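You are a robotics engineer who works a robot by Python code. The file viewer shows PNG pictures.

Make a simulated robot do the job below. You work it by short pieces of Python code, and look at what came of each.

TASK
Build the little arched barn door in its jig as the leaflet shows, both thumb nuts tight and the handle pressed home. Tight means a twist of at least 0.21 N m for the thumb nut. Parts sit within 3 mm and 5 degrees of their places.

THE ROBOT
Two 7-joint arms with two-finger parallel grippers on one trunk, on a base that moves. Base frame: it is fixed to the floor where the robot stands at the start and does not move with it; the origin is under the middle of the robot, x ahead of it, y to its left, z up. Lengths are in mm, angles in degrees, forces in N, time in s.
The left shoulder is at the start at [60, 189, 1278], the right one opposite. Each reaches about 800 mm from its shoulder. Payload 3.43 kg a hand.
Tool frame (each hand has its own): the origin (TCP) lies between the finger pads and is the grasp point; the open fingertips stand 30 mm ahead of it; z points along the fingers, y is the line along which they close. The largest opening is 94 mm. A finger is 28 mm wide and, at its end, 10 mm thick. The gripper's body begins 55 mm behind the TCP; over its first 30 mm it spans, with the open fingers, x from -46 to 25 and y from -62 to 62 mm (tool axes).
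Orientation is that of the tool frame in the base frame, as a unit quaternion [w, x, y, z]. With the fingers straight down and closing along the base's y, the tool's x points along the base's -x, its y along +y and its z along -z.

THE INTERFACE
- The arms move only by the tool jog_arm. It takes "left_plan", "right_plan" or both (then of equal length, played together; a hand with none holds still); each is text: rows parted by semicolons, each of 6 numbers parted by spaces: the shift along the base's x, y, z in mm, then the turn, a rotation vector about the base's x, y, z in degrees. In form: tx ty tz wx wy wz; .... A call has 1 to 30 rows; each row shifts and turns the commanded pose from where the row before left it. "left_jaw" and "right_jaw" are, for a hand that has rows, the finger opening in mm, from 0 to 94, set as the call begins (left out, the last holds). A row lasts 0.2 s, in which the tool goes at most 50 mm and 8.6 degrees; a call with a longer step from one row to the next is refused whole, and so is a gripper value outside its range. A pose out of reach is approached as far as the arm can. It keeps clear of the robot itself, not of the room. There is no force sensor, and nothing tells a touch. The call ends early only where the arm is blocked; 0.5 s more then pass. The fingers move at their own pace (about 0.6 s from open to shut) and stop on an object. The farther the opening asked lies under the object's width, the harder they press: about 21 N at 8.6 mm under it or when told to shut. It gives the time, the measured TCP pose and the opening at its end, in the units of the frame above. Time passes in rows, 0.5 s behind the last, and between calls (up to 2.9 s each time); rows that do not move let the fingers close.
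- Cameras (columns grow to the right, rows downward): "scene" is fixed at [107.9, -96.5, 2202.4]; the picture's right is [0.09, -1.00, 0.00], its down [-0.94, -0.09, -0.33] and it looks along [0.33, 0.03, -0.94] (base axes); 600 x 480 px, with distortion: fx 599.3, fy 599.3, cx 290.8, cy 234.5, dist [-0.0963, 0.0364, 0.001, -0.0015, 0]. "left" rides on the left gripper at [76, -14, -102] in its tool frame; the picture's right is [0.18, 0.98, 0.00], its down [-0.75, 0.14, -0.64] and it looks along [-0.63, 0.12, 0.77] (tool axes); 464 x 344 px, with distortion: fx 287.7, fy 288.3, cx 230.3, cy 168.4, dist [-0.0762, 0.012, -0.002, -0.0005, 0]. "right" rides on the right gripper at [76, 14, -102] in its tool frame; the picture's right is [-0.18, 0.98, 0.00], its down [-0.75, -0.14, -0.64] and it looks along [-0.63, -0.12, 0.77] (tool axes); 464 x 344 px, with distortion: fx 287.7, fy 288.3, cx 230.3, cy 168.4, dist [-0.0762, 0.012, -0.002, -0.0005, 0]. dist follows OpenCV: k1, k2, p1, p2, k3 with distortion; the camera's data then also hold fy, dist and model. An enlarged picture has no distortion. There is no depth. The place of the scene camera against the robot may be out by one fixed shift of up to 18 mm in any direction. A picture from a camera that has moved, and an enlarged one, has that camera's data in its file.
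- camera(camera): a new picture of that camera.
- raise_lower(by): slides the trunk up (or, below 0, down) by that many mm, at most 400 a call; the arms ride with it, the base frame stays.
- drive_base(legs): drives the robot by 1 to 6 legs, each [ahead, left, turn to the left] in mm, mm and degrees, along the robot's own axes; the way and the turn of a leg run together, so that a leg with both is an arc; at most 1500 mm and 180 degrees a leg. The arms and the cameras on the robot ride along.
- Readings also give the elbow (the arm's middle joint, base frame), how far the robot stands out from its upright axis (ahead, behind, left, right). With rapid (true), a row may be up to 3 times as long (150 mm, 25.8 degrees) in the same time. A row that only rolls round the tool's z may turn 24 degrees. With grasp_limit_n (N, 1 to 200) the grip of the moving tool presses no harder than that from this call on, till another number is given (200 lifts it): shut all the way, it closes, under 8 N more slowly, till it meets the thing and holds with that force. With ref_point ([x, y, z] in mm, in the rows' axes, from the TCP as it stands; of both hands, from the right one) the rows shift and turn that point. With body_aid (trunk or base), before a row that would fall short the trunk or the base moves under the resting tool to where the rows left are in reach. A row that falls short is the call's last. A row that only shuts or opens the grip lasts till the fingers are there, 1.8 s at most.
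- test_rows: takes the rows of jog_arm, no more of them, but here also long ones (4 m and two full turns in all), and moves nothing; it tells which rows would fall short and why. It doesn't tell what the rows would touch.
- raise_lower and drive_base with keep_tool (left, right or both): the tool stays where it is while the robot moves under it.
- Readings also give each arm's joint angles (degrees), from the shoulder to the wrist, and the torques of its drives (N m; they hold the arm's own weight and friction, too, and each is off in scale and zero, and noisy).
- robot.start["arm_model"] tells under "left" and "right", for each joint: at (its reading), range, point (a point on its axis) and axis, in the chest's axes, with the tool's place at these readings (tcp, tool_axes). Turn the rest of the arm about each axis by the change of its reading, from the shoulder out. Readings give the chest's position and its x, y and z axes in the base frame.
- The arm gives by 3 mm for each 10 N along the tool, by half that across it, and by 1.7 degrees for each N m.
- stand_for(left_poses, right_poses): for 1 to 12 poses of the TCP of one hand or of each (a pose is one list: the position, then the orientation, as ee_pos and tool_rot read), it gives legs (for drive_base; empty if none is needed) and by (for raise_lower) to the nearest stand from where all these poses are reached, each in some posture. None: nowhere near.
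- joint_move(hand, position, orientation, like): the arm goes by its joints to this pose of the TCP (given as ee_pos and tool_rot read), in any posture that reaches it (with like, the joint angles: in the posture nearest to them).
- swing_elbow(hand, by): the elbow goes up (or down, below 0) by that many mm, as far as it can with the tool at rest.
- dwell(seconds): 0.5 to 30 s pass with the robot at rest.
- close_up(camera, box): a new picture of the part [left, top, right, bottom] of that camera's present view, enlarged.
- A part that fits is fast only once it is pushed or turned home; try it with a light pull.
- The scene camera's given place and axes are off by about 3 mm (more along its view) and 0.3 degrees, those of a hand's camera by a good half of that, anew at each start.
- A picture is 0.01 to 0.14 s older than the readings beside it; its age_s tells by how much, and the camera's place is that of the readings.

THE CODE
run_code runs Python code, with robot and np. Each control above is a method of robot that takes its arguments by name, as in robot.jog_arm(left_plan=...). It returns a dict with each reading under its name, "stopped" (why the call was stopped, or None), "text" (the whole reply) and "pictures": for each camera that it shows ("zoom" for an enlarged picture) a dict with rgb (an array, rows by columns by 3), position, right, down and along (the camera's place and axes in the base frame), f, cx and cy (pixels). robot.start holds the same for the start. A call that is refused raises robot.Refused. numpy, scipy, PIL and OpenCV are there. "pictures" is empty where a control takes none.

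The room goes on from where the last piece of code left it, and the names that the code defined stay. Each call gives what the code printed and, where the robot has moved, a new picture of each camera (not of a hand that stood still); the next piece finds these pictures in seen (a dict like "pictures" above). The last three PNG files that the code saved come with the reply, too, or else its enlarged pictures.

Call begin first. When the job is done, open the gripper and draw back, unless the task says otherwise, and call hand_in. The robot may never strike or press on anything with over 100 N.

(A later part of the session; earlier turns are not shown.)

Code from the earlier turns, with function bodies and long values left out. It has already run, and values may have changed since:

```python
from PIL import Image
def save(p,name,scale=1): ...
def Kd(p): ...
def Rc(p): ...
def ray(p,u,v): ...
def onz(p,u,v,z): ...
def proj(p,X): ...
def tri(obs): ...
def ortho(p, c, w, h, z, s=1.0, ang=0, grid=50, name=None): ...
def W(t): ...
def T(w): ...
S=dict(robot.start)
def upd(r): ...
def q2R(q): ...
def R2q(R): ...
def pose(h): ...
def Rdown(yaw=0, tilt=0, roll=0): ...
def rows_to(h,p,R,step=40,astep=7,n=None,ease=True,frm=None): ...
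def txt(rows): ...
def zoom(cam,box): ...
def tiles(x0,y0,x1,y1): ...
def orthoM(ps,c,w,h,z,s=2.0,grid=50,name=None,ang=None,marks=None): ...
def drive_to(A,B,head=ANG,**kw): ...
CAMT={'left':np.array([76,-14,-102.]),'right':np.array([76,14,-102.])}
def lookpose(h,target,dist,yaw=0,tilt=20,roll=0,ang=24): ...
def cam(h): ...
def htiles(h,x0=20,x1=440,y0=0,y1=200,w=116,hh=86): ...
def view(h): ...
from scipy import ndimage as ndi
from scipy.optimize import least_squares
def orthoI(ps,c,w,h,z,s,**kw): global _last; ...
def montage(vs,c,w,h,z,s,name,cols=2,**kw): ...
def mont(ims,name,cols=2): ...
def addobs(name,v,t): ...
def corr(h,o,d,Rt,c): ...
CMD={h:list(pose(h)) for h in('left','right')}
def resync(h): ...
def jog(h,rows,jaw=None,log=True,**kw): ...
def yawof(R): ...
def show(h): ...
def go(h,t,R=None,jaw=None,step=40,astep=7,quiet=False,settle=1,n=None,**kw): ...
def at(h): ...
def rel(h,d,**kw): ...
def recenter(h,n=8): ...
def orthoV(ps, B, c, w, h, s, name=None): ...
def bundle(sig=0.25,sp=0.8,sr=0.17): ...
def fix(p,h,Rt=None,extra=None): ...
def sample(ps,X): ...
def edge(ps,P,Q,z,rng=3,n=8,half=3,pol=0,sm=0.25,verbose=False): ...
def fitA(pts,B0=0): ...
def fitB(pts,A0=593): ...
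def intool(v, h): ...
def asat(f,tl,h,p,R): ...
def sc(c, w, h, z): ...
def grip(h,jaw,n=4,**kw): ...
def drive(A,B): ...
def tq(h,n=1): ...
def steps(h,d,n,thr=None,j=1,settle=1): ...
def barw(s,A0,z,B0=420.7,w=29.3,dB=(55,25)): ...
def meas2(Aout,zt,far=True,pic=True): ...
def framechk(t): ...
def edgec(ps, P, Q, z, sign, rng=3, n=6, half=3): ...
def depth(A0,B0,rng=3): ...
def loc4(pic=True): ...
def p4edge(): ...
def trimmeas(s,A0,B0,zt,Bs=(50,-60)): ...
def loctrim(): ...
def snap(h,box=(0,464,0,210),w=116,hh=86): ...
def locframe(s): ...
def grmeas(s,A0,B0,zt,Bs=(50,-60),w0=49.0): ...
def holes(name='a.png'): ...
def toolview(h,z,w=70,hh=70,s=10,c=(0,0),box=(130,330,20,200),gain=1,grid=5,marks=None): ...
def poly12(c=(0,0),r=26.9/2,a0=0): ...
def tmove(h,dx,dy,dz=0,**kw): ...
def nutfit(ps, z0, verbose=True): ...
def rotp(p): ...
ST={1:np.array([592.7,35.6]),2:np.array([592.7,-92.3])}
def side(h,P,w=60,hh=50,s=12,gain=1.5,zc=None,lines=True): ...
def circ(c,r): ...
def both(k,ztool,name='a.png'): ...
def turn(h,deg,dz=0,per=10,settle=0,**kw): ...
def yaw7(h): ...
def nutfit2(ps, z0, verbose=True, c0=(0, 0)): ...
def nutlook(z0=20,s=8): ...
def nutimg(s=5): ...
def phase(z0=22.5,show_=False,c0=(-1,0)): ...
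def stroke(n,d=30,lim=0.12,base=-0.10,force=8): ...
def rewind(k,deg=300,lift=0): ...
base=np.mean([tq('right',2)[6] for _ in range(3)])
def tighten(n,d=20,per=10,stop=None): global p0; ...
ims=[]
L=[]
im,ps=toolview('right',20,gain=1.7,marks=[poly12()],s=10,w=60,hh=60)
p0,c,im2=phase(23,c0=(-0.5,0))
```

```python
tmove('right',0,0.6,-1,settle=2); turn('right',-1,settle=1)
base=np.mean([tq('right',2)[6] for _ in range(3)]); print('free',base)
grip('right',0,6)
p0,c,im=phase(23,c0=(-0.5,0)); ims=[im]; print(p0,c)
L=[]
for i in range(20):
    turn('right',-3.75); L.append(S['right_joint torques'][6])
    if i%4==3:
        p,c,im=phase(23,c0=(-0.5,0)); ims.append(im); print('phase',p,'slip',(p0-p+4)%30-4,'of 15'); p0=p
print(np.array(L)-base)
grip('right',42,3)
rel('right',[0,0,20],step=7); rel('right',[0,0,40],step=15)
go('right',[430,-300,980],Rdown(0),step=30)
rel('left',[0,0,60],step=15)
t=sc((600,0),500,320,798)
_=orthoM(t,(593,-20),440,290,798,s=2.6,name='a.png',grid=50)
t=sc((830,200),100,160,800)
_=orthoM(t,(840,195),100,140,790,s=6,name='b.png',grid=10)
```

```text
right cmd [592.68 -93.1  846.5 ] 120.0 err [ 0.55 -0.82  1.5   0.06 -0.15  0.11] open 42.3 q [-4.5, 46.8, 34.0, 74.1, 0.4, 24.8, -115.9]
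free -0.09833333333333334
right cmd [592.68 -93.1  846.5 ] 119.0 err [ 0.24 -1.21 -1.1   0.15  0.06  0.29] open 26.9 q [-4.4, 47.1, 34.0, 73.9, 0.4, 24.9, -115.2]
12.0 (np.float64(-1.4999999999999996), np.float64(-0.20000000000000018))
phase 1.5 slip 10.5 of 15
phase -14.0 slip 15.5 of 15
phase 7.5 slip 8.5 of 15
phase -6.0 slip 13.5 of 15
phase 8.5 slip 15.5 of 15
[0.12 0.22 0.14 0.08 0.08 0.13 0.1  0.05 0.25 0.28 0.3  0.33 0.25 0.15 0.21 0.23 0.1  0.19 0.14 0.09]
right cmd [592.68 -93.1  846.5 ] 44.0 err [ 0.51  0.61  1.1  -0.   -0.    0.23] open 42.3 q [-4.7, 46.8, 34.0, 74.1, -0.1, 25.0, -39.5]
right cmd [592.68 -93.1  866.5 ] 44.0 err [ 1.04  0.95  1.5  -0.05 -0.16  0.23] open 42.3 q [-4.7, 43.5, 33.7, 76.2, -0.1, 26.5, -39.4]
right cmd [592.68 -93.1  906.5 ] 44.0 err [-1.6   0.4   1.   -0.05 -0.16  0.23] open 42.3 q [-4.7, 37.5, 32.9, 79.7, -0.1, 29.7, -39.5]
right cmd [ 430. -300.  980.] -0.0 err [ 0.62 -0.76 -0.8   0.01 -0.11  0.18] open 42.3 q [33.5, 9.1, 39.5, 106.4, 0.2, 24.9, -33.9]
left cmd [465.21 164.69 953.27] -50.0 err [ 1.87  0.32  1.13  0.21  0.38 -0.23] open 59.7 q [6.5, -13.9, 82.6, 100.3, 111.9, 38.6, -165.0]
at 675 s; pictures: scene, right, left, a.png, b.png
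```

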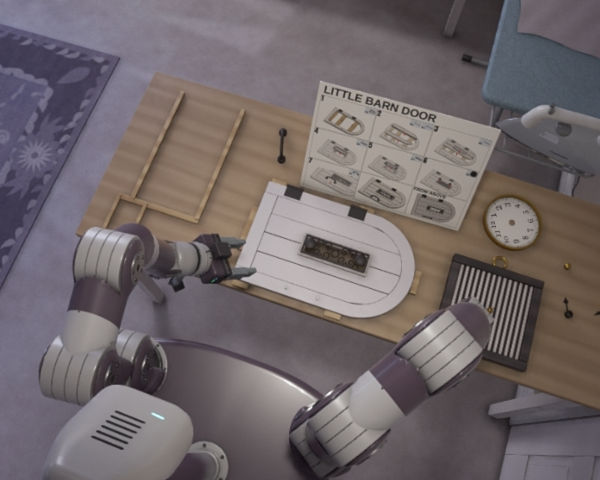

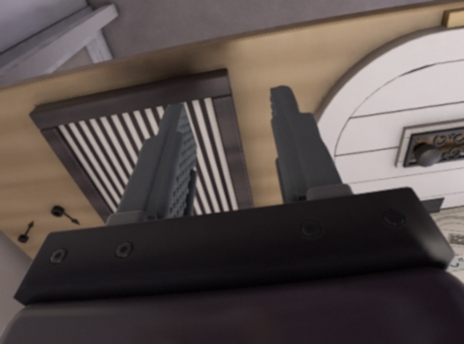

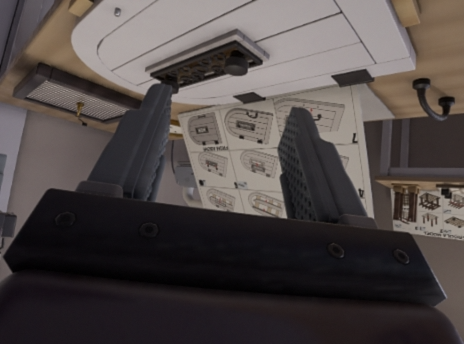

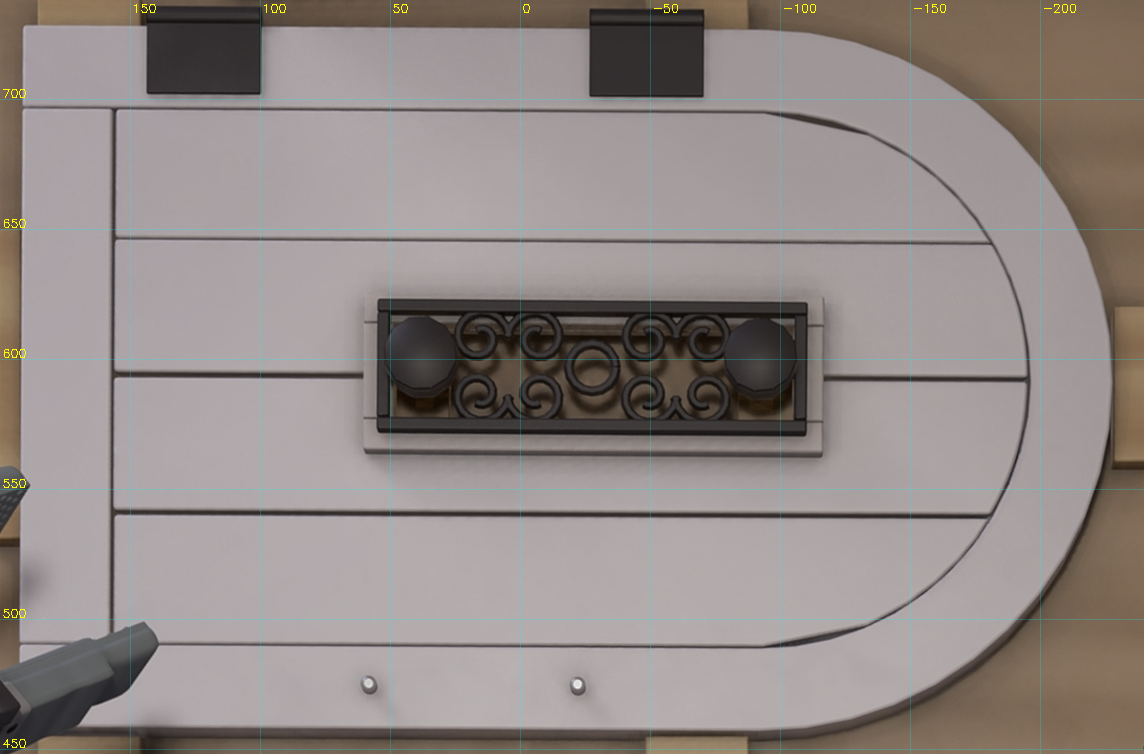

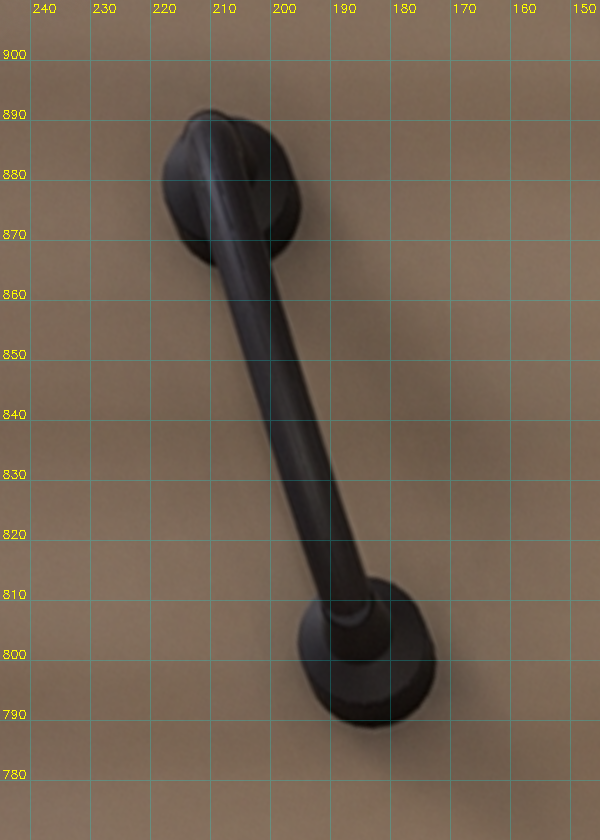

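```python
f=cam('left'); z1=asat(f,[zoom('left',[385,62,464,121])],'left',*CMD['left'])[0]
Image.fromarray((255*(z1['rgb'][::-1,::-1]/255.)**(1/1.5)).astype(np.uint8)).resize((928,688),Image.LANCZOS).save('a.png')
fl=asat(f,[f],'left',*CMD['left'])[0]; fs=fix(cam('scene'),'scene')
def planeof(p,a,b):
    o,r1=ray(p,*a);_,r2=ray(p,*b);n=np.cross(r1,r2);return o,n/np.linalg.norm(n)
o,n=planeof(fl,(352,90),(372,212))
for uv in[(320.5,81),(301.5,186)]:
    o2,r2=ray(fs,*uv); print('leaflet corner',T(o2+r2*((o-o2)@n)/(r2@n)), 'if on table',T(onz(fs,*uv,778)))
```

```text
leaflet corner [ 901.37  119.82 1038.7 ] if on table [1074.    163.25  778.  ]
leaflet corner [743.86 108.92 793.7 ] if on table [750.69 110.96 778.  ]
at 675 s; pictures: a.png
```

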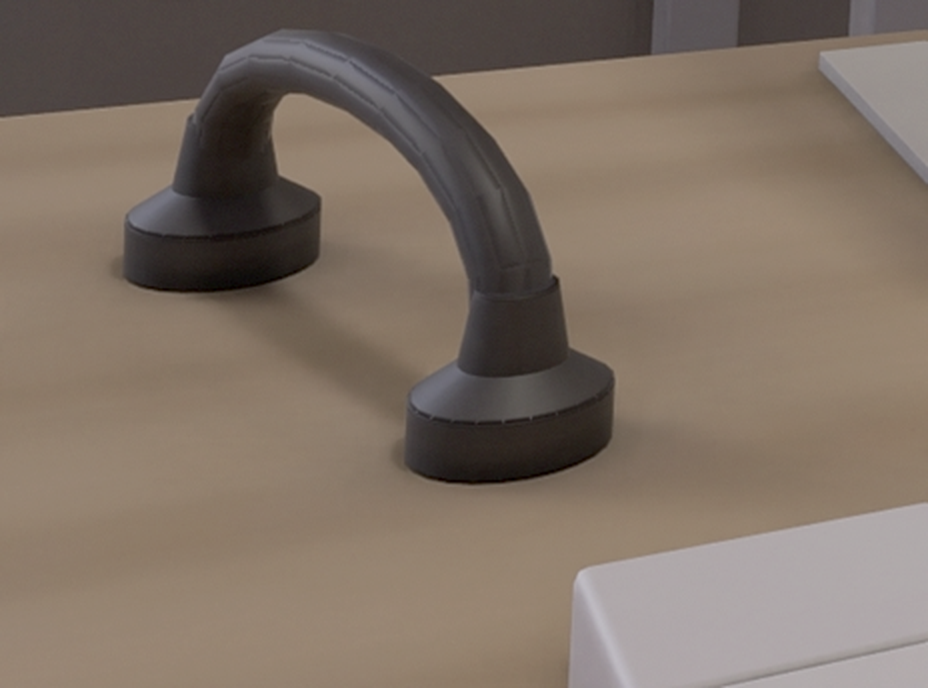

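```python
rel('left',[40,60,60],step=20)
r=upd(robot.joint_move(hand='left',position=[float(x) for x in W([560,260,1000])],orientation=R2q(Rdown(0)),like=[2,28,20,105,0,27,-2])); print(r['text'])
resync('left')
go('right',[380,-330,1020],Rdown(-10))
drive(255,110)
go('left',[780,200,930],Rdown(16.6),jaw=36,step=25)
```

```text
left cmd [ 505.21  224.69 1013.27] -50.0 err [ 0.07 -0.31  1.83  0.11  0.41 -0.27] open 59.7 q [18.7, -7.2, 63.0, 103.3, 87.6, 40.3, -148.8]
clock: 679.4
left_ee_pos: [605.7, 117.6, 999.2]
left_tool_rot: [0.0, 0.121, 0.993, 0.0]
left_opening: 59.7
left_joint angles: [1.4, 24.5, 24.2, 96.7, 0.2, 34.5, -1.7]
left_joint torques: [0.42, -14.06, -9.44, -4.86, 0.05, -0.05, -0.06]
left_elbow: [427.1, 158.3, 1411.6]
right_ee_pos: [345.4, -393.1, 979.0]
right_tool_rot: [0.001, 0.119, 0.993, 0.0]
right_opening: 42.3
right_joint angles: [33.5, 7.4, 43.6, 103.9, 0.2, 25.0, -33.8]
right_joint torques: [0.35, -8.07, -10.23, -2.69, -0.07, -0.06, -0.09]
right_elbow: [243.9, -282.9, 1415.4]
trunk travel left (down, up): [-755.0, 235.0]
robot x, y, heading: [118.4, 31.9, -13.6]
stands out: [498.0, 248.0, 256.0, 414.0]
chest position: [121.2, 33.8, 1184.7]
chest axes: [[0.9709, -0.2393, -0.0014], [0.2393, 0.9709, 0.0004], [0.0013, -0.0007, 1.0]]
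right cmd [ 380. -330. 1020.] -10.0 err [ 2.75  1.16  0.5  -0.12  0.23  0.09] open 42.3 q [43.6, -1.7, 40.7, 109.7, -0.1, 31.3, -33.5]
base [251.36 109.25   0.  ] -13.8
left cmd [705.45 309.37 999.9 ] -0.2 err [ 0.07 -0.31  1.83  0.11  0.41 -0.27] open 59.7 q [1.5, 23.6, 24.3, 96.4, 0.2, 35.6, -1.7]
right cmd [ 526.29 -280.26 1020.  ] -9.9 err [ 2.75  1.16  0.5  -0.12  0.23  0.09] open 42.3 q [43.5, -1.7, 40.7, 109.6, -0.2, 31.3, -33.4]
left cmd [780. 200. 930.] 16.6 err [-0.56  3.09 -2.1   0.    0.    0.23] open 35.4 q [-11.7, 46.5, 19.7, 74.0, 0.1, 39.6, 28.5]
at 686 s; pictures: scene, right, left
```

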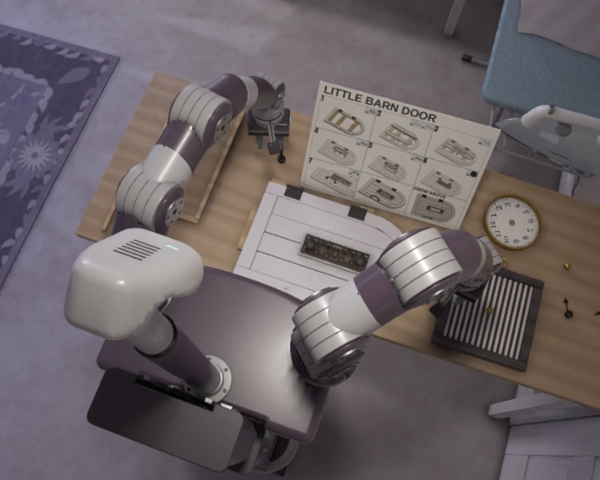

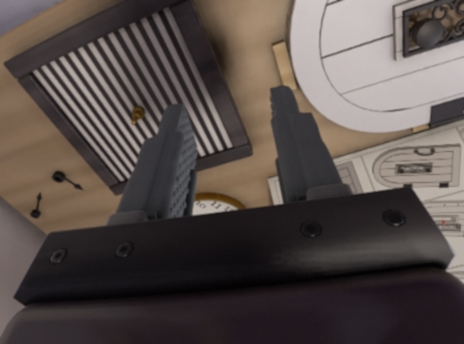

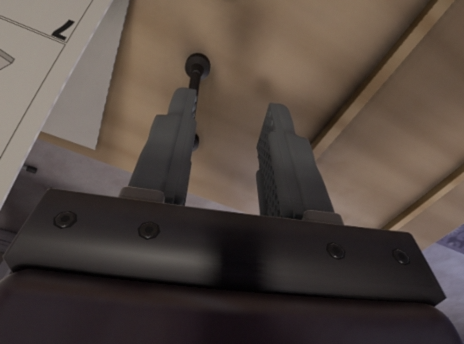

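```python
f=cam('left'); fl=asat(f,[f],'left',*CMD['left'])[0]
z1=asat(f,[zoom('left',[0,0,232,172])],'left',*CMD['left'])[0]
save(z1,'a.png',2)
o,n=planeof(fl,(113,0),(12,180))
for uv in[(320.5,81),(301.5,186)]:
    o2,r2=ray(fs,*uv); print('leaflet corner',T(o2+r2*((o-o2)@n)/(r2@n)))
t=sc((780,200),200,220,1000)
_=orthoM(t,(780,200),220,240,1005,s=3.5,name='b.png',grid=20)
```

```text
leaflet corner [ 892.36  117.55 1052.32]
leaflet corner [751.21 111.12 776.78]
at 686 s; pictures: a.png, b.png
```

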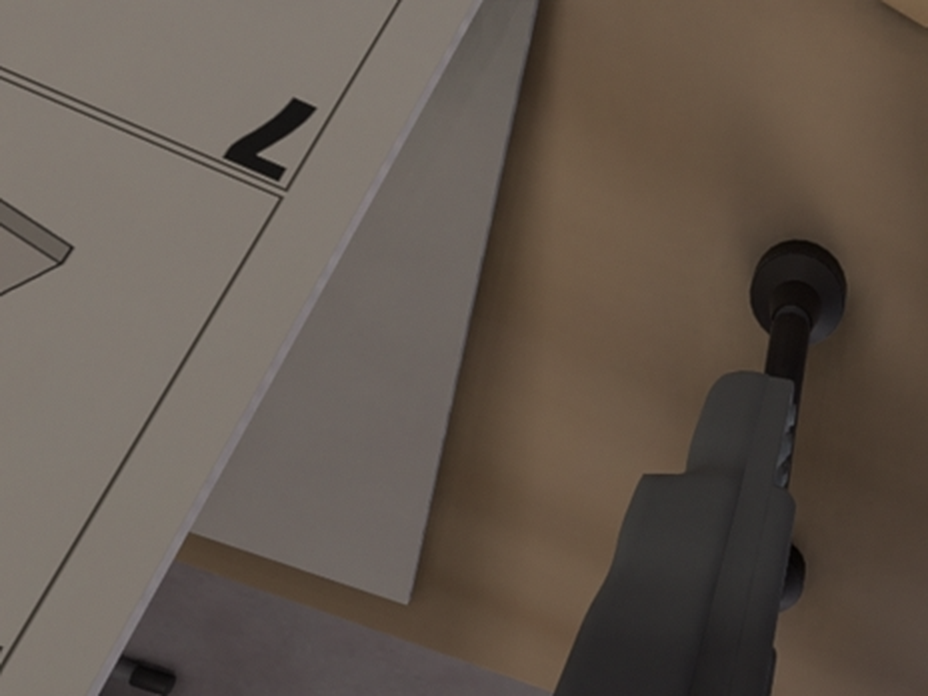

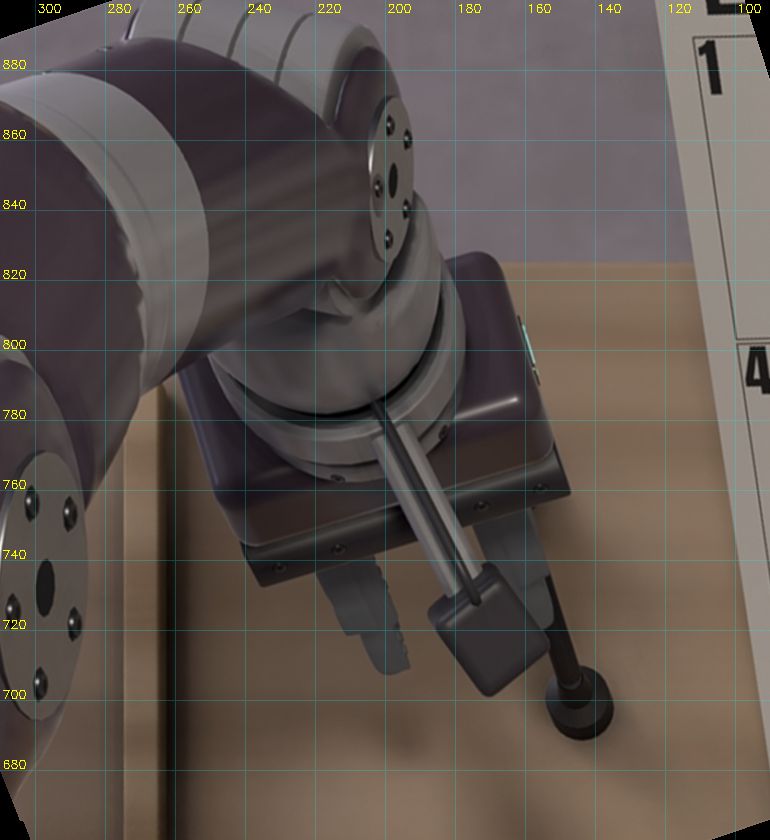

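```python
go('left',[844.7,196.9,900],Rdown(16.5),jaw=44,step=15)
go('left',[844.7,196.9,865],step=10,settle=2)
zt=865-784.5
im,ps=toolview('left',zt,w=70,hh=140,s=7,gain=1.5,box=(150,310,0,200),grid=10,marks=[circ((40,0),11),circ((-40,0),11)])
im2=orthoI(ps,(0,0),70,140,865-812,7,grid=10,ang=0)
mont([im,im2],'a.png',2)
```

```text
left cmd [844.7 196.9 900. ] 16.5 err [ 0.86 -0.48 -0.5  -0.03  0.11  0.33] open 43.7 q [-10.8, 65.9, 10.3, 52.4, 0.0, 51.4, 27.7]
left cmd [844.7 196.9 865. ] 16.5 err [-0.62 -0.74 -0.9  -0.03  0.11  0.33] open 43.7 q [-11.0, 70.6, 10.5, 49.6, 0.0, 49.2, 27.8]
at 689 s; pictures: scene, left, a.png
```

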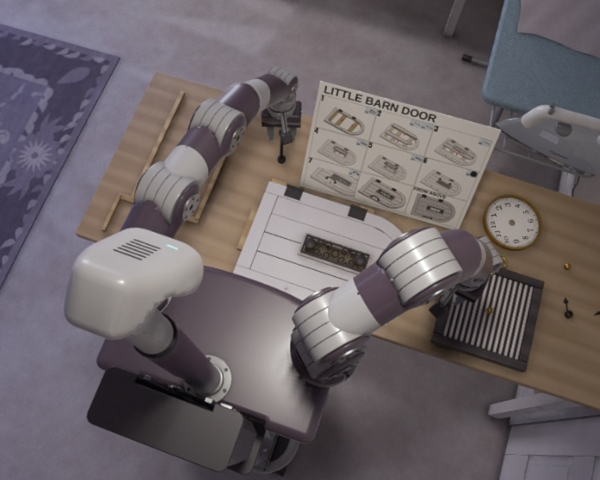

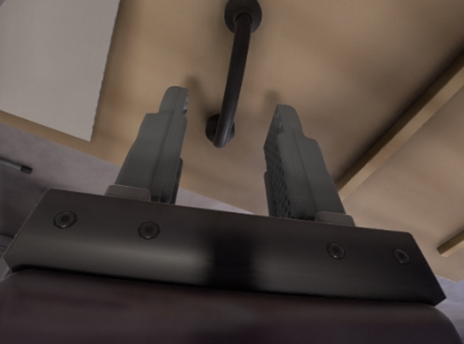

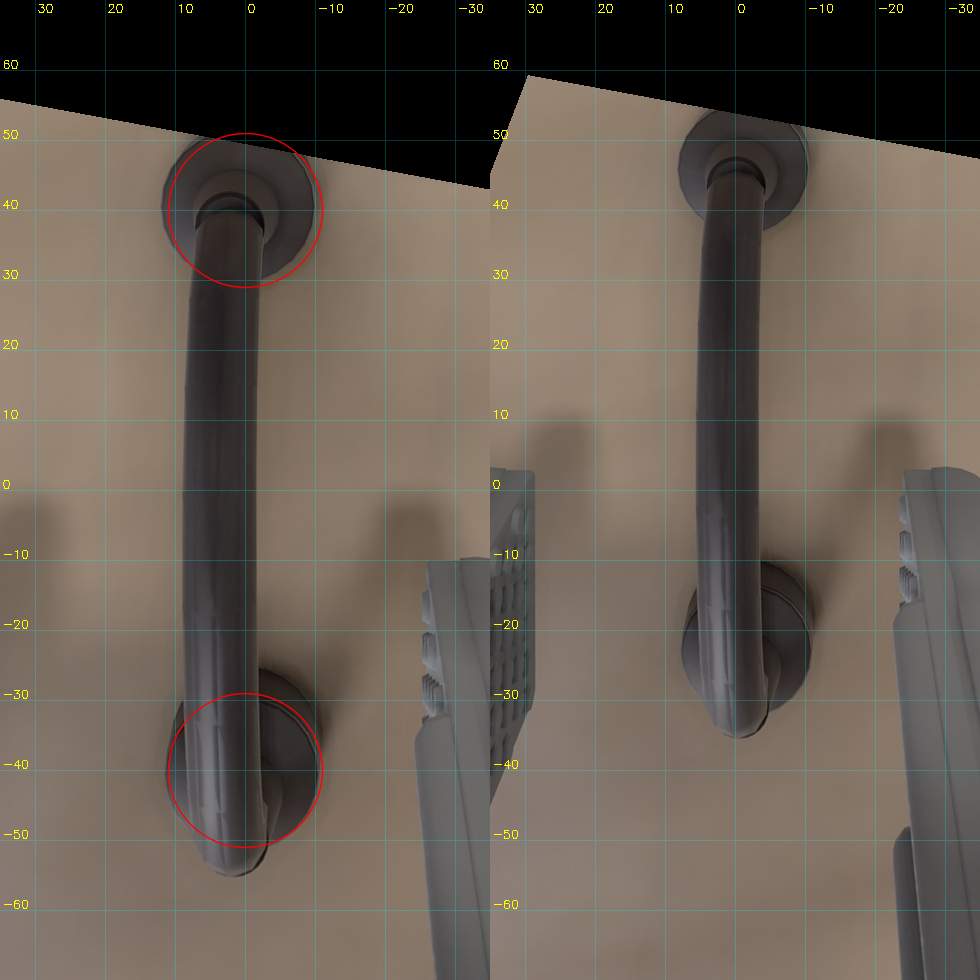

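```python
tmove('left',0,0.7,-33,R=Rdown(16.1),jaw=26,step=6,settle=2)
zt=832-784.5
mk=[circ((40,0),11),circ((-40,0),11)]
im,ps=toolview('left',zt,w=50,hh=130,s=7,gain=1.5,box=(170,290,0,200),grid=10,marks=mk)
grip('left',0,6)
im2,ps=toolview('left',zt,w=50,hh=130,s=7,gain=1.5,box=(170,290,0,200),grid=10,marks=mk)
rel('left',[0,0,15],step=5); rel('left',[0,0,55],step=15)
im3,ps=toolview('left',zt,w=50,hh=130,s=7,gain=1.5,box=(170,290,0,200),grid=10,marks=mk)
mont([im,im2,im3],'a.png',3)
```

```text
left cmd [844.5  197.58 832.  ] 16.1 err [2.35 0.3  0.5  0.11 0.03 0.27] open 25.8 q [-10.8, 76.3, 9.7, 45.5, -0.1, 48.5, 27.2]
left cmd [844.5  197.58 832.  ] 16.1 err [2.01 0.01 0.5  0.08 0.14 0.27] open 8.4 q [-10.9, 76.3, 9.7, 45.5, -0.1, 48.5, 27.2]
left cmd [844.5  197.58 847.  ] 16.1 err [ 1.01 -0.96  0.3   0.19  0.17  0.27] open 8.4 q [-10.9, 73.7, 10.2, 47.4, -0.1, 48.8, 27.3]
left cmd [844.5  197.58 902.  ] 16.1 err [ 0.9   1.18 -0.1   0.22  0.06  0.27] open 8.4 q [-10.7, 65.5, 10.5, 52.3, -0.1, 51.7, 27.1]
at 694 s; pictures: scene, left, a.png
```

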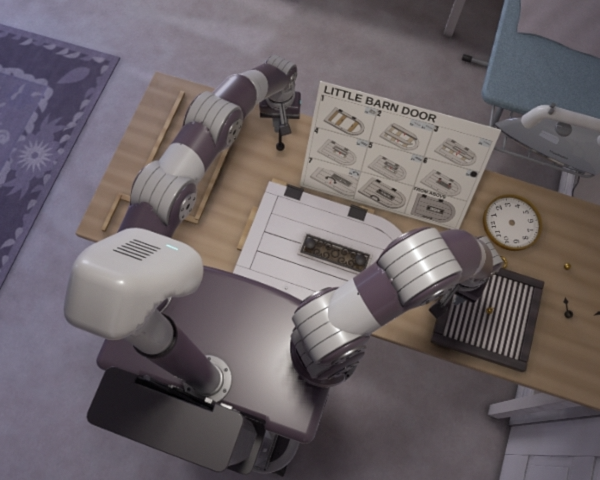

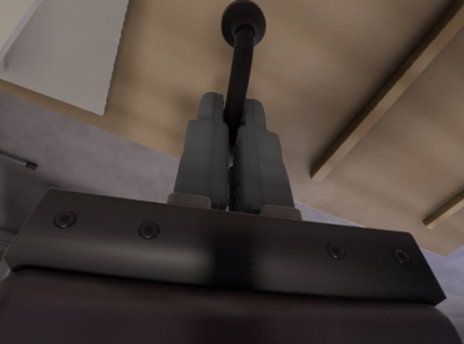

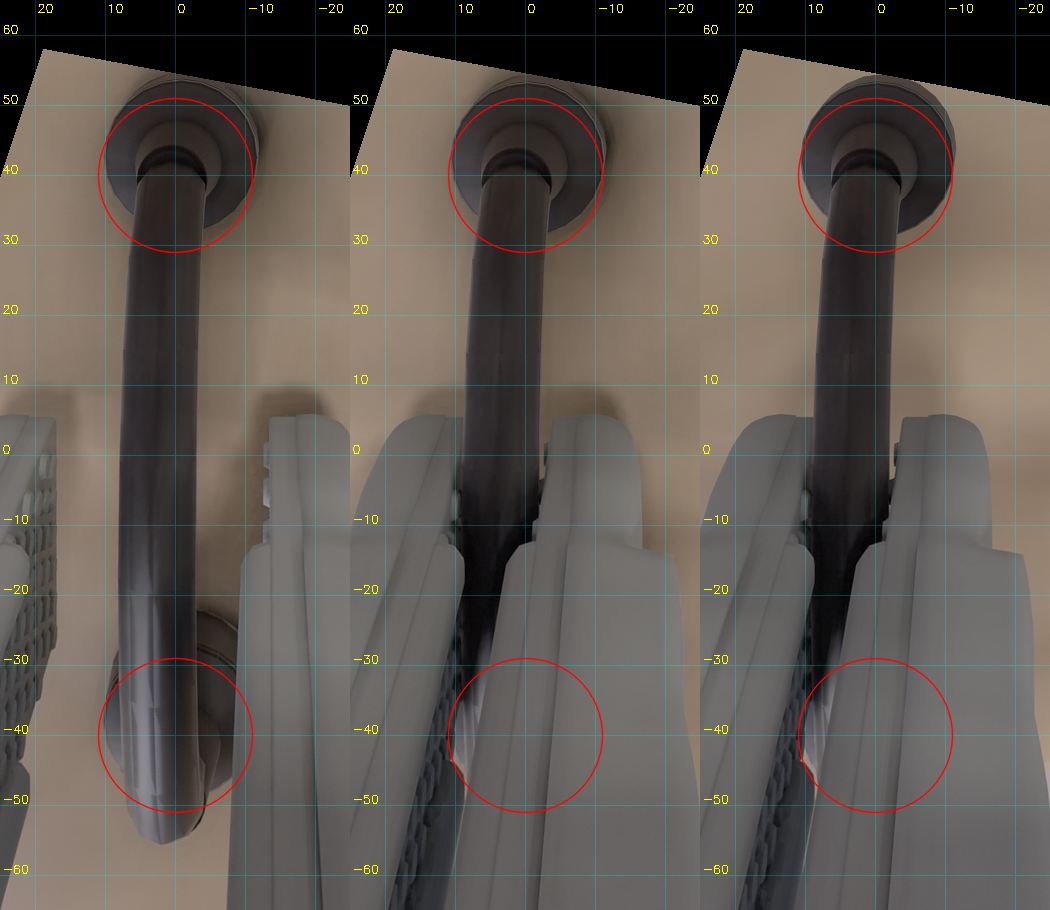

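```python
go('left',[700,240,905],step=20)
go('left',[660,240,905],Rdown(-90),step=20)
drive(85,0)
t=sc((474,18),140,60,805.5)
a=orthoI(t,(474,58),16,16,805.5,20,grid=2); b=orthoI(t,(474,-22),16,16,805.5,20,grid=2); mont([a,b],'b.png',2)
go('left',[474,16,905],Rdown(-90.2),step=20)
go('left',[474,16,870],step=8,settle=2)
t=sc((474,18),160,100,822)
_=orthoM(t,(480,18),160,100,822,s=6,name='a.png',grid=10)
```

```text
left cmd [700. 240. 905.] 16.1 err [-0.85  1.79 -1.2   0.19  0.17  0.27] open 8.4 q [-8.7, 34.6, 30.8, 91.0, -0.2, 23.7, 25.2]
left cmd [660.01 240.   905.  ] -90.0 err [ 0.38  1.51 -0.7  -0.06  0.48  0.2 ] open 8.4 q [-9.5, 28.9, 34.9, 98.0, 0.2, 18.6, -80.6]
base [87.3   3.91  0.  ] -14.0
left cmd [494.01 131.38 904.4 ] -89.8 err [ 0.38  1.51 -0.7  -0.06  0.48  0.2 ] open 8.4 q [-9.5, 28.7, 35.1, 98.3, 0.3, 18.1, -80.6]
right cmd [ 359.41 -390.42 1020.3 ] -9.9 err [ 2.75  1.16  0.5  -0.12  0.23  0.09] open 42.3 q [43.6, -1.7, 40.7, 109.7, -0.1, 31.3, -33.5]
left cmd [474.  16. 905.] -90.2 err [-1.02  1.43  0.1   0.32  0.04 -0.08] open 8.4 q [-27.9, 31.0, 33.4, 94.9, -0.3, 20.8, -62.0]
left cmd [474.  16. 870.] -90.2 err [-0.69 -1.58  0.5   0.16  0.02 -0.08] open 8.4 q [-28.3, 36.2, 34.9, 91.6, -0.2, 17.2, -61.8]
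at 706 s; pictures: scene, right, left, b.png, a.png
```

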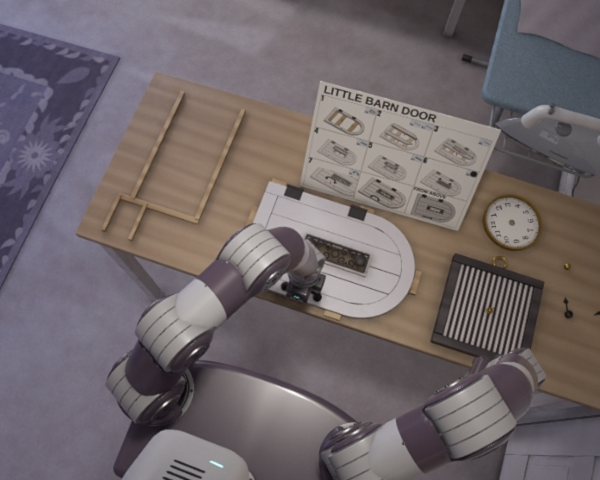

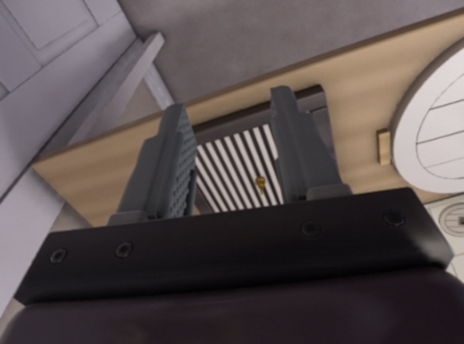

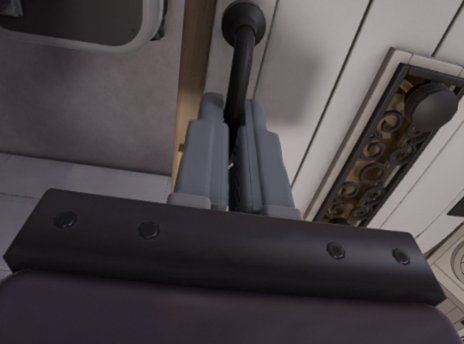

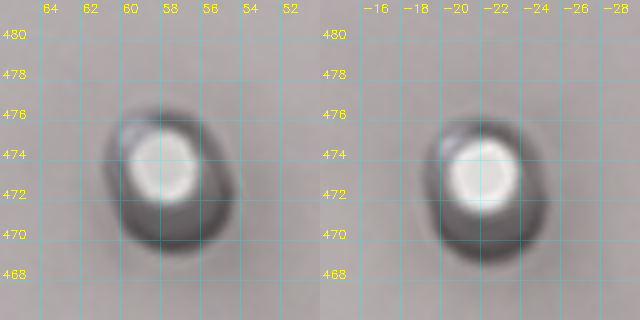

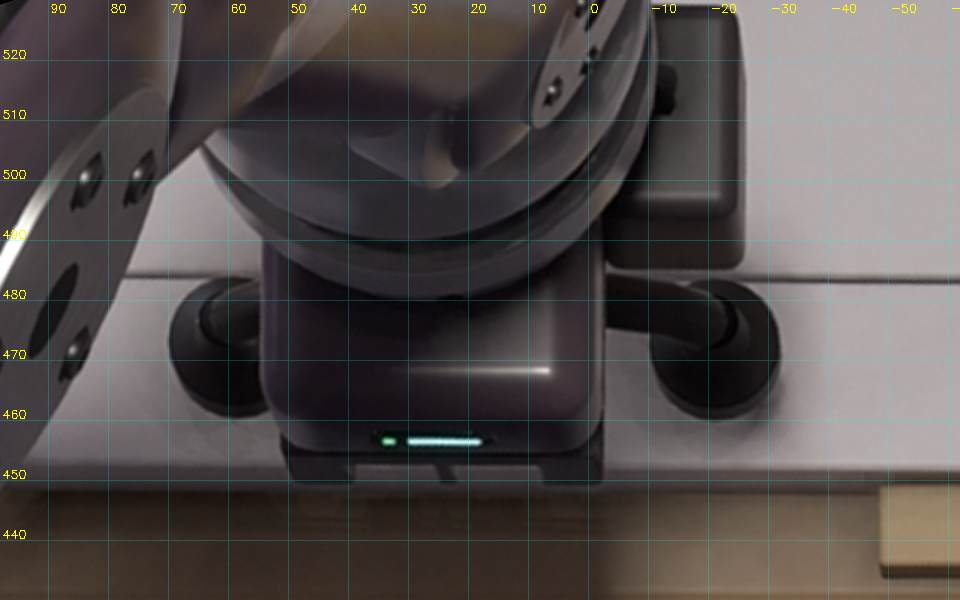

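```python
PIN=[np.array([473.7,57.9]),np.array([473.25,-22.15])]
def feet(zb,name='a.png'):
    t=sc((474,18),130,40,zb); out=[]
    for P in PIN:
        pts=[]; rs=np.arange(8,14.5,0.05)
        angs=np.arange(95,215,4.0) if P[1]>0 else np.arange(140,268,4.0)
        for a in np.radians(angs):
            X=np.stack([P[0]+rs*np.cos(a),P[1]+rs*np.sin(a),np.full(len(rs),zb)],-1)
            g=ndi.gaussian_filter1d(sample(t,X).sum(1),4,order=1,mode='nearest'); pts.append(X[np.argmax(g),:2])
        pts=np.array(pts); s_=least_squares(lambda c:np.linalg.norm(pts-c,axis=1)-10.9,P,loss='cauchy',f_scale=0.15); out.append(s_.x)
        print('foot',s_.x,'off',s_.x-P,'resid %.2f'%np.median(abs(s_.fun)/1))
    mont([orthoI(t,P,34,34,zb,14,grid=0,marks=[circ(P,10.9)]) for P in PIN],name,2)
    return np.array(out)-np.array(PIN)
go('left',[474.8,15,861.5],step=3,settle=2)
o=feet(808)
s=snap('left')
print('seam',fitA(edge(s,(489.8,60),(489.8,20),798,pol='dark',rng=4),18),fitA(edge(s,(540.3,60),(540.3,0),798,pol='dark',rng=4),18))
t=sc((520,-60),100,100,798); print('scene seams',fitA(edge(t,(489.8,-35),(489.8,-85),798,pol='dark',rng=3),18),fitA(edge(t,(540.3,-35),(540.3,-100),798,pol='dark',rng=3),18))
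```

```text
left cmd [474.8  15.  861.5] -90.2 err [-0.08 -1.26 -0.4   0.16  0.02  0.08] open 8.4 q [-28.3, 37.9, 35.1, 90.4, -0.2, 16.5, -61.8]
foot [474.06  58.52] off [0.36 0.62] resid 0.04
foot [473.68 -21.5 ] off [0.43 0.65] resid 0.04
seam [491.51   4.88   0.89   6.  ] [540.62  -0.22   0.02   8.  ]
scene seams [489.91  -0.38   0.02   8.  ] [540.59  -0.35   0.01   8.  ]
at 707 s; pictures: scene, left, a.png
```

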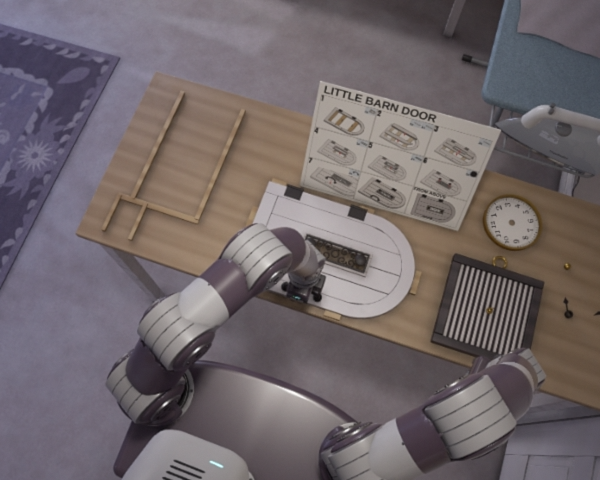

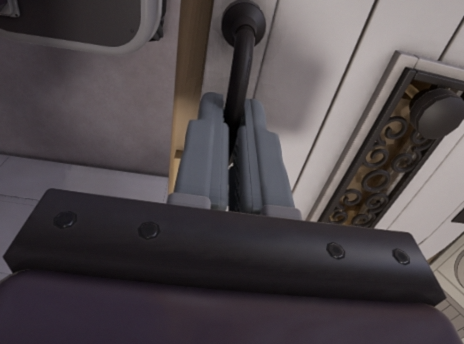

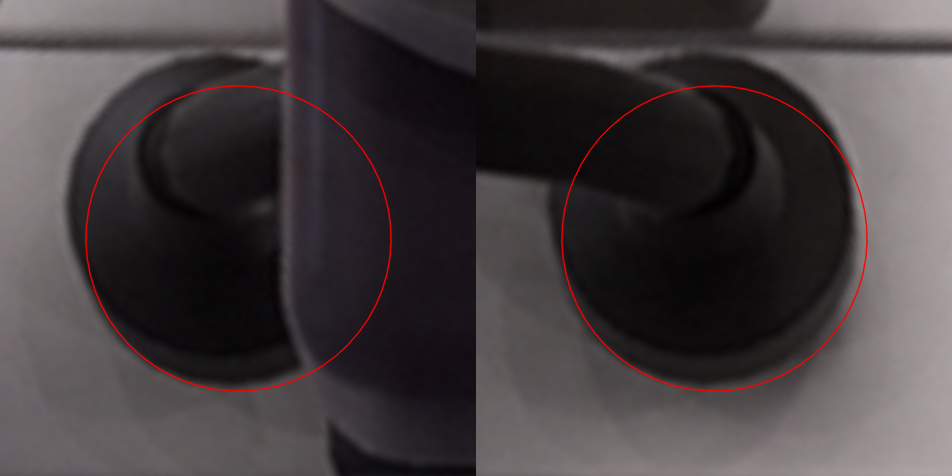

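```python
rel('left',[-0.4,-0.6,-0.7],settle=2)
o=feet(807.2)
steps('left',[0,0,-1],8,thr=2.5)
o=feet(at('left')[2]-54+max(0,S['left_err'][2]))
```

```text
left cmd [474.4  14.4 860.8] -90.2 err [-0.85 -0.13  0.9   0.16  0.02 -0.08] open 8.4 q [-28.3, 38.1, 35.2, 90.4, -0.2, 16.4, -61.7]
foot [473.24  57.95] off [-0.46  0.05] resid 0.04
foot [472.84 -22.05] off [-0.41  0.1 ] resid 0.04
   start [474.4  14.4 860.8] [  0.37 -15.68  -9.09  -3.24   0.01   0.06  -0.05]
   [474.4  14.4 859.8] err [-0.46 -0.03  1.2 ] dT [ 0.09  0.51 -0.19 -0.32 -0.01 -0.04  0.02]
   [474.4  14.4 858.8] err [-0.53 -0.15 -0.9 ] dT [-0.45  0.1   0.27  0.05 -0.03 -0.17  0.06]
   [474.4  14.4 857.8] err [-0.12 -0.15  0.4 ] dT [-0.47  0.4   0.2   0.24  0.09  0.15  0.06]
   [474.4  14.4 856.8] err [ 0.1  -0.61 -1.1 ] dT [-0.28  1.11  0.43  0.18  0.08  0.27  0.08]
   [474.4  14.4 855.8] err [-0.32 -1.03 -0.3 ] dT [-1.11  0.53 -0.06 -0.27  0.2  -0.25  0.06]
   [474.4  14.4 854.8] err [-0.92 -0.25  0.2 ] dT [-0.48  0.07 -0.89 -0.97  0.11 -0.39  0.01]
   [474.4  14.4 853.8] err [-0.82 -0.22  1.2 ] dT [-0.5  -0.72 -1.17 -1.32  0.08 -0.83  0.04]
   [474.4  14.4 852.8] err [ 0.2   0.23 -0.  ] dT [-0.71 -0.98 -0.77 -0.51  0.15 -0.26 -0.06]
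foot [473.85  57.76] off [ 0.15 -0.14] resid 0.02
foot [473.38 -22.27] off [ 0.13 -0.12] resid 0.02
at 713 s; pictures: scene, left, a.png
```

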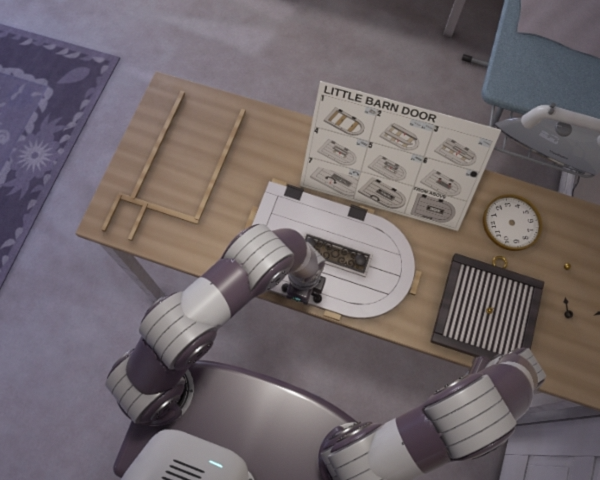

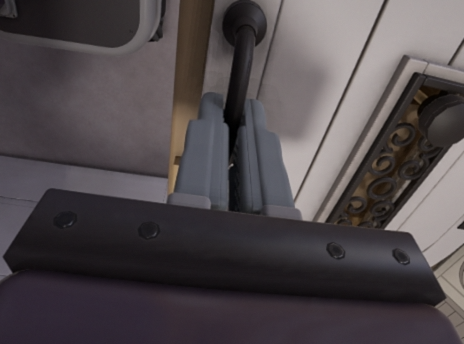

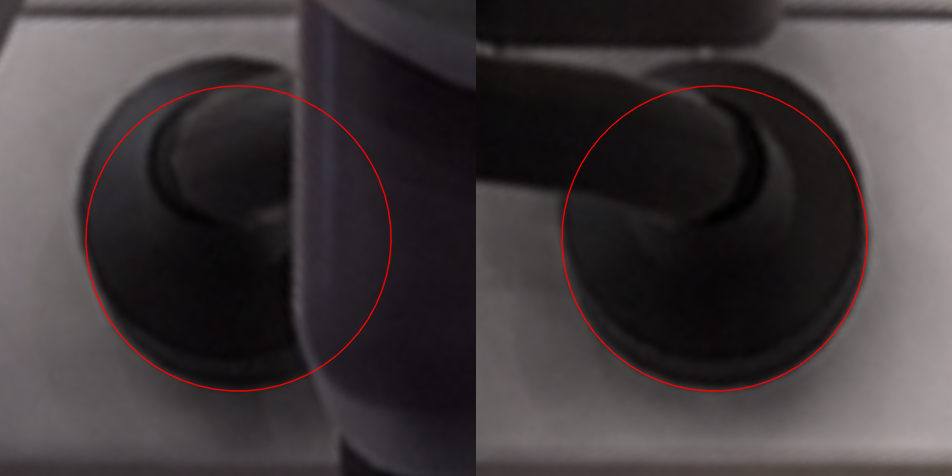

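```python
def force(h,dT,ext=20):
    q=S[h+'_joint angles']; a=np.radians([q[1],q[1]+q[2]+12.2,q[1]+q[2]+q[3]-7.4,180]); L=[158.8,162.5,272.7,205+ext]
    v=np.c_[np.sin(a)*L,np.cos(a)*L]/1000; c=np.cumsum(v[::-1],0)[::-1]
    J=np.c_[c[:,0],-c[:,1]]; w=np.array([1/0.6,1/0.4,1/0.35,1/0.15])
    return np.linalg.lstsq(J*w[:,None],np.array(dT)[[1,2,3,5]]*w,rcond=None)[0]
T0=np.array([0.37,-15.6,-9.15,-3.35,0.0,0.0,-0.03])
def press(h,n,d=1.0,fmax=20,look=None):
    for i in range(n):
        r=jog(h,[np.array([0,0,-d,0,0,0]),np.zeros(6)],log=False) if False else rawjog(h,[0,0,-d])
        F=force(h,np.array(S[h+'_joint torques'])-T0)
        print('cmd z %.1f read z %.1f  Fz %.1f Fr %.1f  t1 %.2f'%(at(h)[2],pose(h)[0][2],F[0],F[1],S[h+'_joint torques'][0]),S[h+'_opening'],r.get('stopped') or '')
        if look: look()
        if F[0]>fmax or r.get('stopped'): break
def rawjog(h,d):
    d=W(d); r=upd(robot.jog_arm(**{h+'_plan':txt([np.r_[d,0,0,0],np.zeros(6)])})); CMD[h][0]=CMD[h][0]+d; return r
press('left',7,fmax=16)
o=feet(798)
im3,ps=toolview('left',47.5,w=50,hh=60,c=(30,0),s=7,gain=1.5,box=(190,290,0,120),grid=10,marks=[circ((42.2,-0.2),11)]); Image.fromarray(im3).save('b.png')
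```

```text
cmd z 851.8 read z 852.8  Fz 3.8 Fr -2.1  t1 0.48 8.4 
cmd z 850.8 read z 852.8  Fz 13.1 Fr -5.7  t1 -1.13 8.4 
cmd z 849.8 read z 852.8  Fz 10.4 Fr -2.2  t1 -0.41 8.4 
cmd z 848.8 read z 852.8  Fz 13.1 Fr -2.1  t1 -0.48 8.4 
cmd z 847.8 read z 852.8  Fz 17.0 Fr -5.5  t1 -0.51 8.4 
foot [474.02  57.93] off [0.32 0.03] resid 0.03
foot [473.54 -22.15] off [0.29 0.  ] resid 0.02
at 715 s; pictures: scene, a.png, b.png
```

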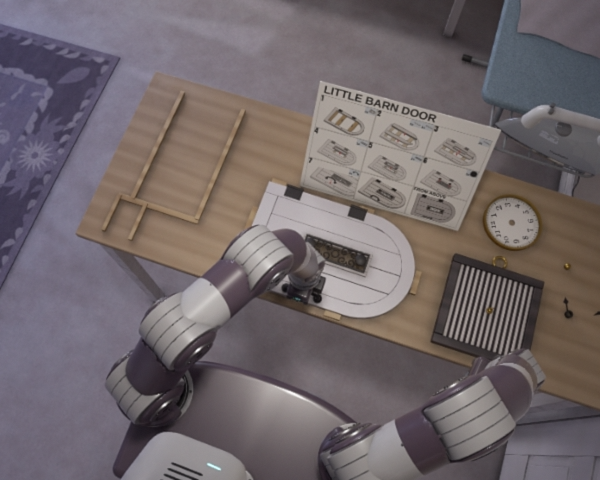

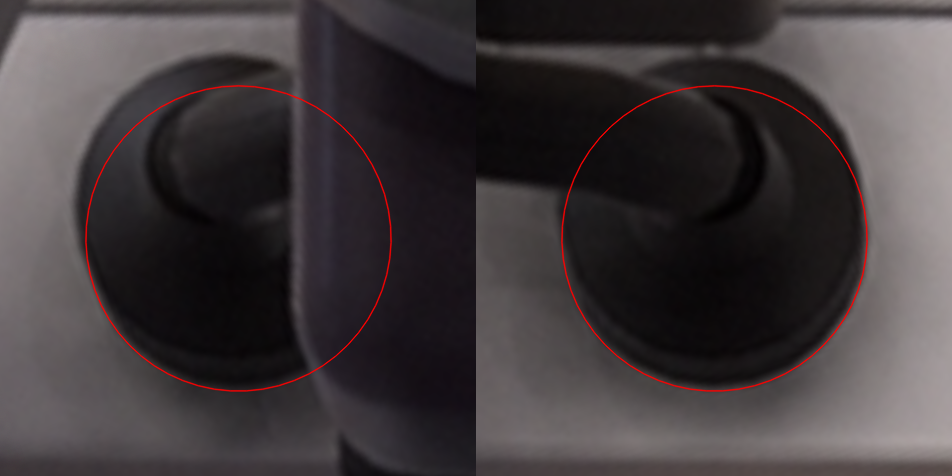

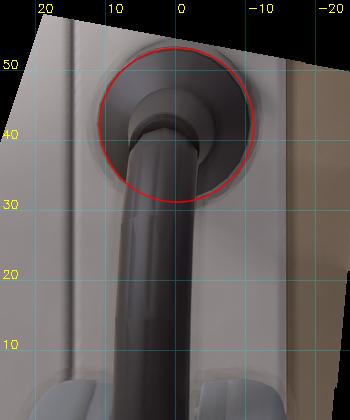

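```python
rawjog('left',[0,0,4.5]); print(force('left',np.array(S['left_joint torques'])-T0))
for yaw,tilt,dist in [(80,-38,300),(70,-38,280),(60,-38,260),(70,-42,280),(60,-42,280)]:
    t,R=lookpose('right',[474,-5,800],dist,yaw,tilt,ang=36)
    tip=t+T(R@np.array([0,0,30.])); camp=t+T(R@CAMT['right'])
    print(yaw,tilt,t,'tip',tip,'cam',camp,robot.test_rows(right_plan=txt(rows_to('right',W(t),R,frm=CMD['right'])))['text'])
```

```text
[ 3.32 -4.83]
80 -38 [ 432.73 -164.79  848.77] tip [ 435.94 -146.6   825.13] cam [ 397.64 -283.18  882.36] every row is in reach
70 -38 [ 413.85 -137.82  843.28] tip [ 420.16 -120.46  819.64] cam [ 358.73 -248.32  876.87] every row is in reach
60 -38 [ 402.82 -109.67  837.79] tip [412.06 -93.68 814.15] cam [ 329.36 -208.92  871.38] right hand would fall short: row 11, 12 (row 11: joint 3, 7 at its end (1 is at the shoulder); short by 7.0 mm and 1.0 degrees; another posture of the arm reaches the last pose; with body_aid the robot looks for a place from which the rows are in reach)
70 -42 [ 412.94 -140.32  833.03] tip [ 419.8  -121.46  810.74] cam [ 357.12 -252.74  857.98] every row is in reach
60 -42 [ 390.36 -127.66  833.03] tip [ 400.4  -110.28  810.74] cam [ 315.87 -228.68  857.98] right hand would fall short: row 11, 12 (row 11: joint 3, 7 at its end (1 is at the shoulder); short by 22.0 mm and 5.0 degrees; another posture of the arm reaches the last pose; with body_aid the robot looks for a place from which the rows are in reach)
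at 716 s; pictures: scene
```

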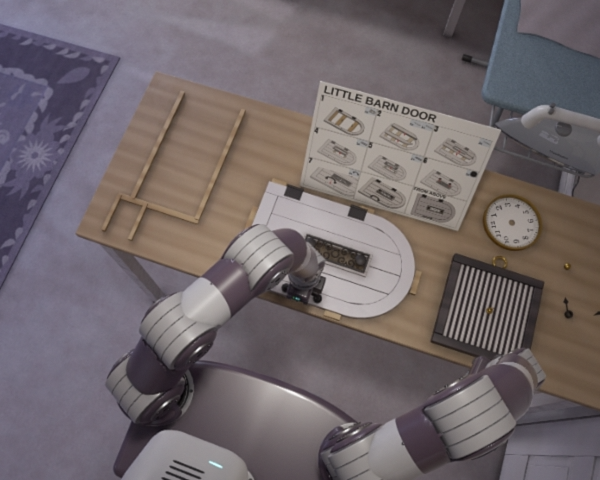

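```python
t,R=lookpose('right',[474,-5,800],280,70,-40,ang=36); t=t+[0,0,12]
go('right',t+[-20,-30,70],R,jaw=94,step=25)
go('right',t,R,step=12,settle=2)
def sidefeet(name='a.png'):
    a=side('right',[*PIN[0],806],w=40,hh=26,s=15,gain=1.6); b=side('right',[*PIN[1],806],w=40,hh=26,s=15,gain=1.6); im=np.hstack([a,b])
    if name: Image.fromarray(im).save(name)
    return im
sf0=sidefeet()
```

```text
right cmd [ 393.36 -169.16  920.19] 70.0 err [ 0.55 -0.69 -0.19  0.2   0.28  0.11] open 94.2 q [28.0, -4.2, 81.0, 94.2, 71.6, 42.2, -166.3]
right cmd [ 413.36 -139.16  850.18] 70.0 err [ 0.25  0.12 -0.08  0.22  0.21 -0.19] open 94.2 q [18.8, 9.1, 91.2, 74.7, 85.2, 40.4, -172.0]
at 721 s; pictures: scene, right, a.png
```

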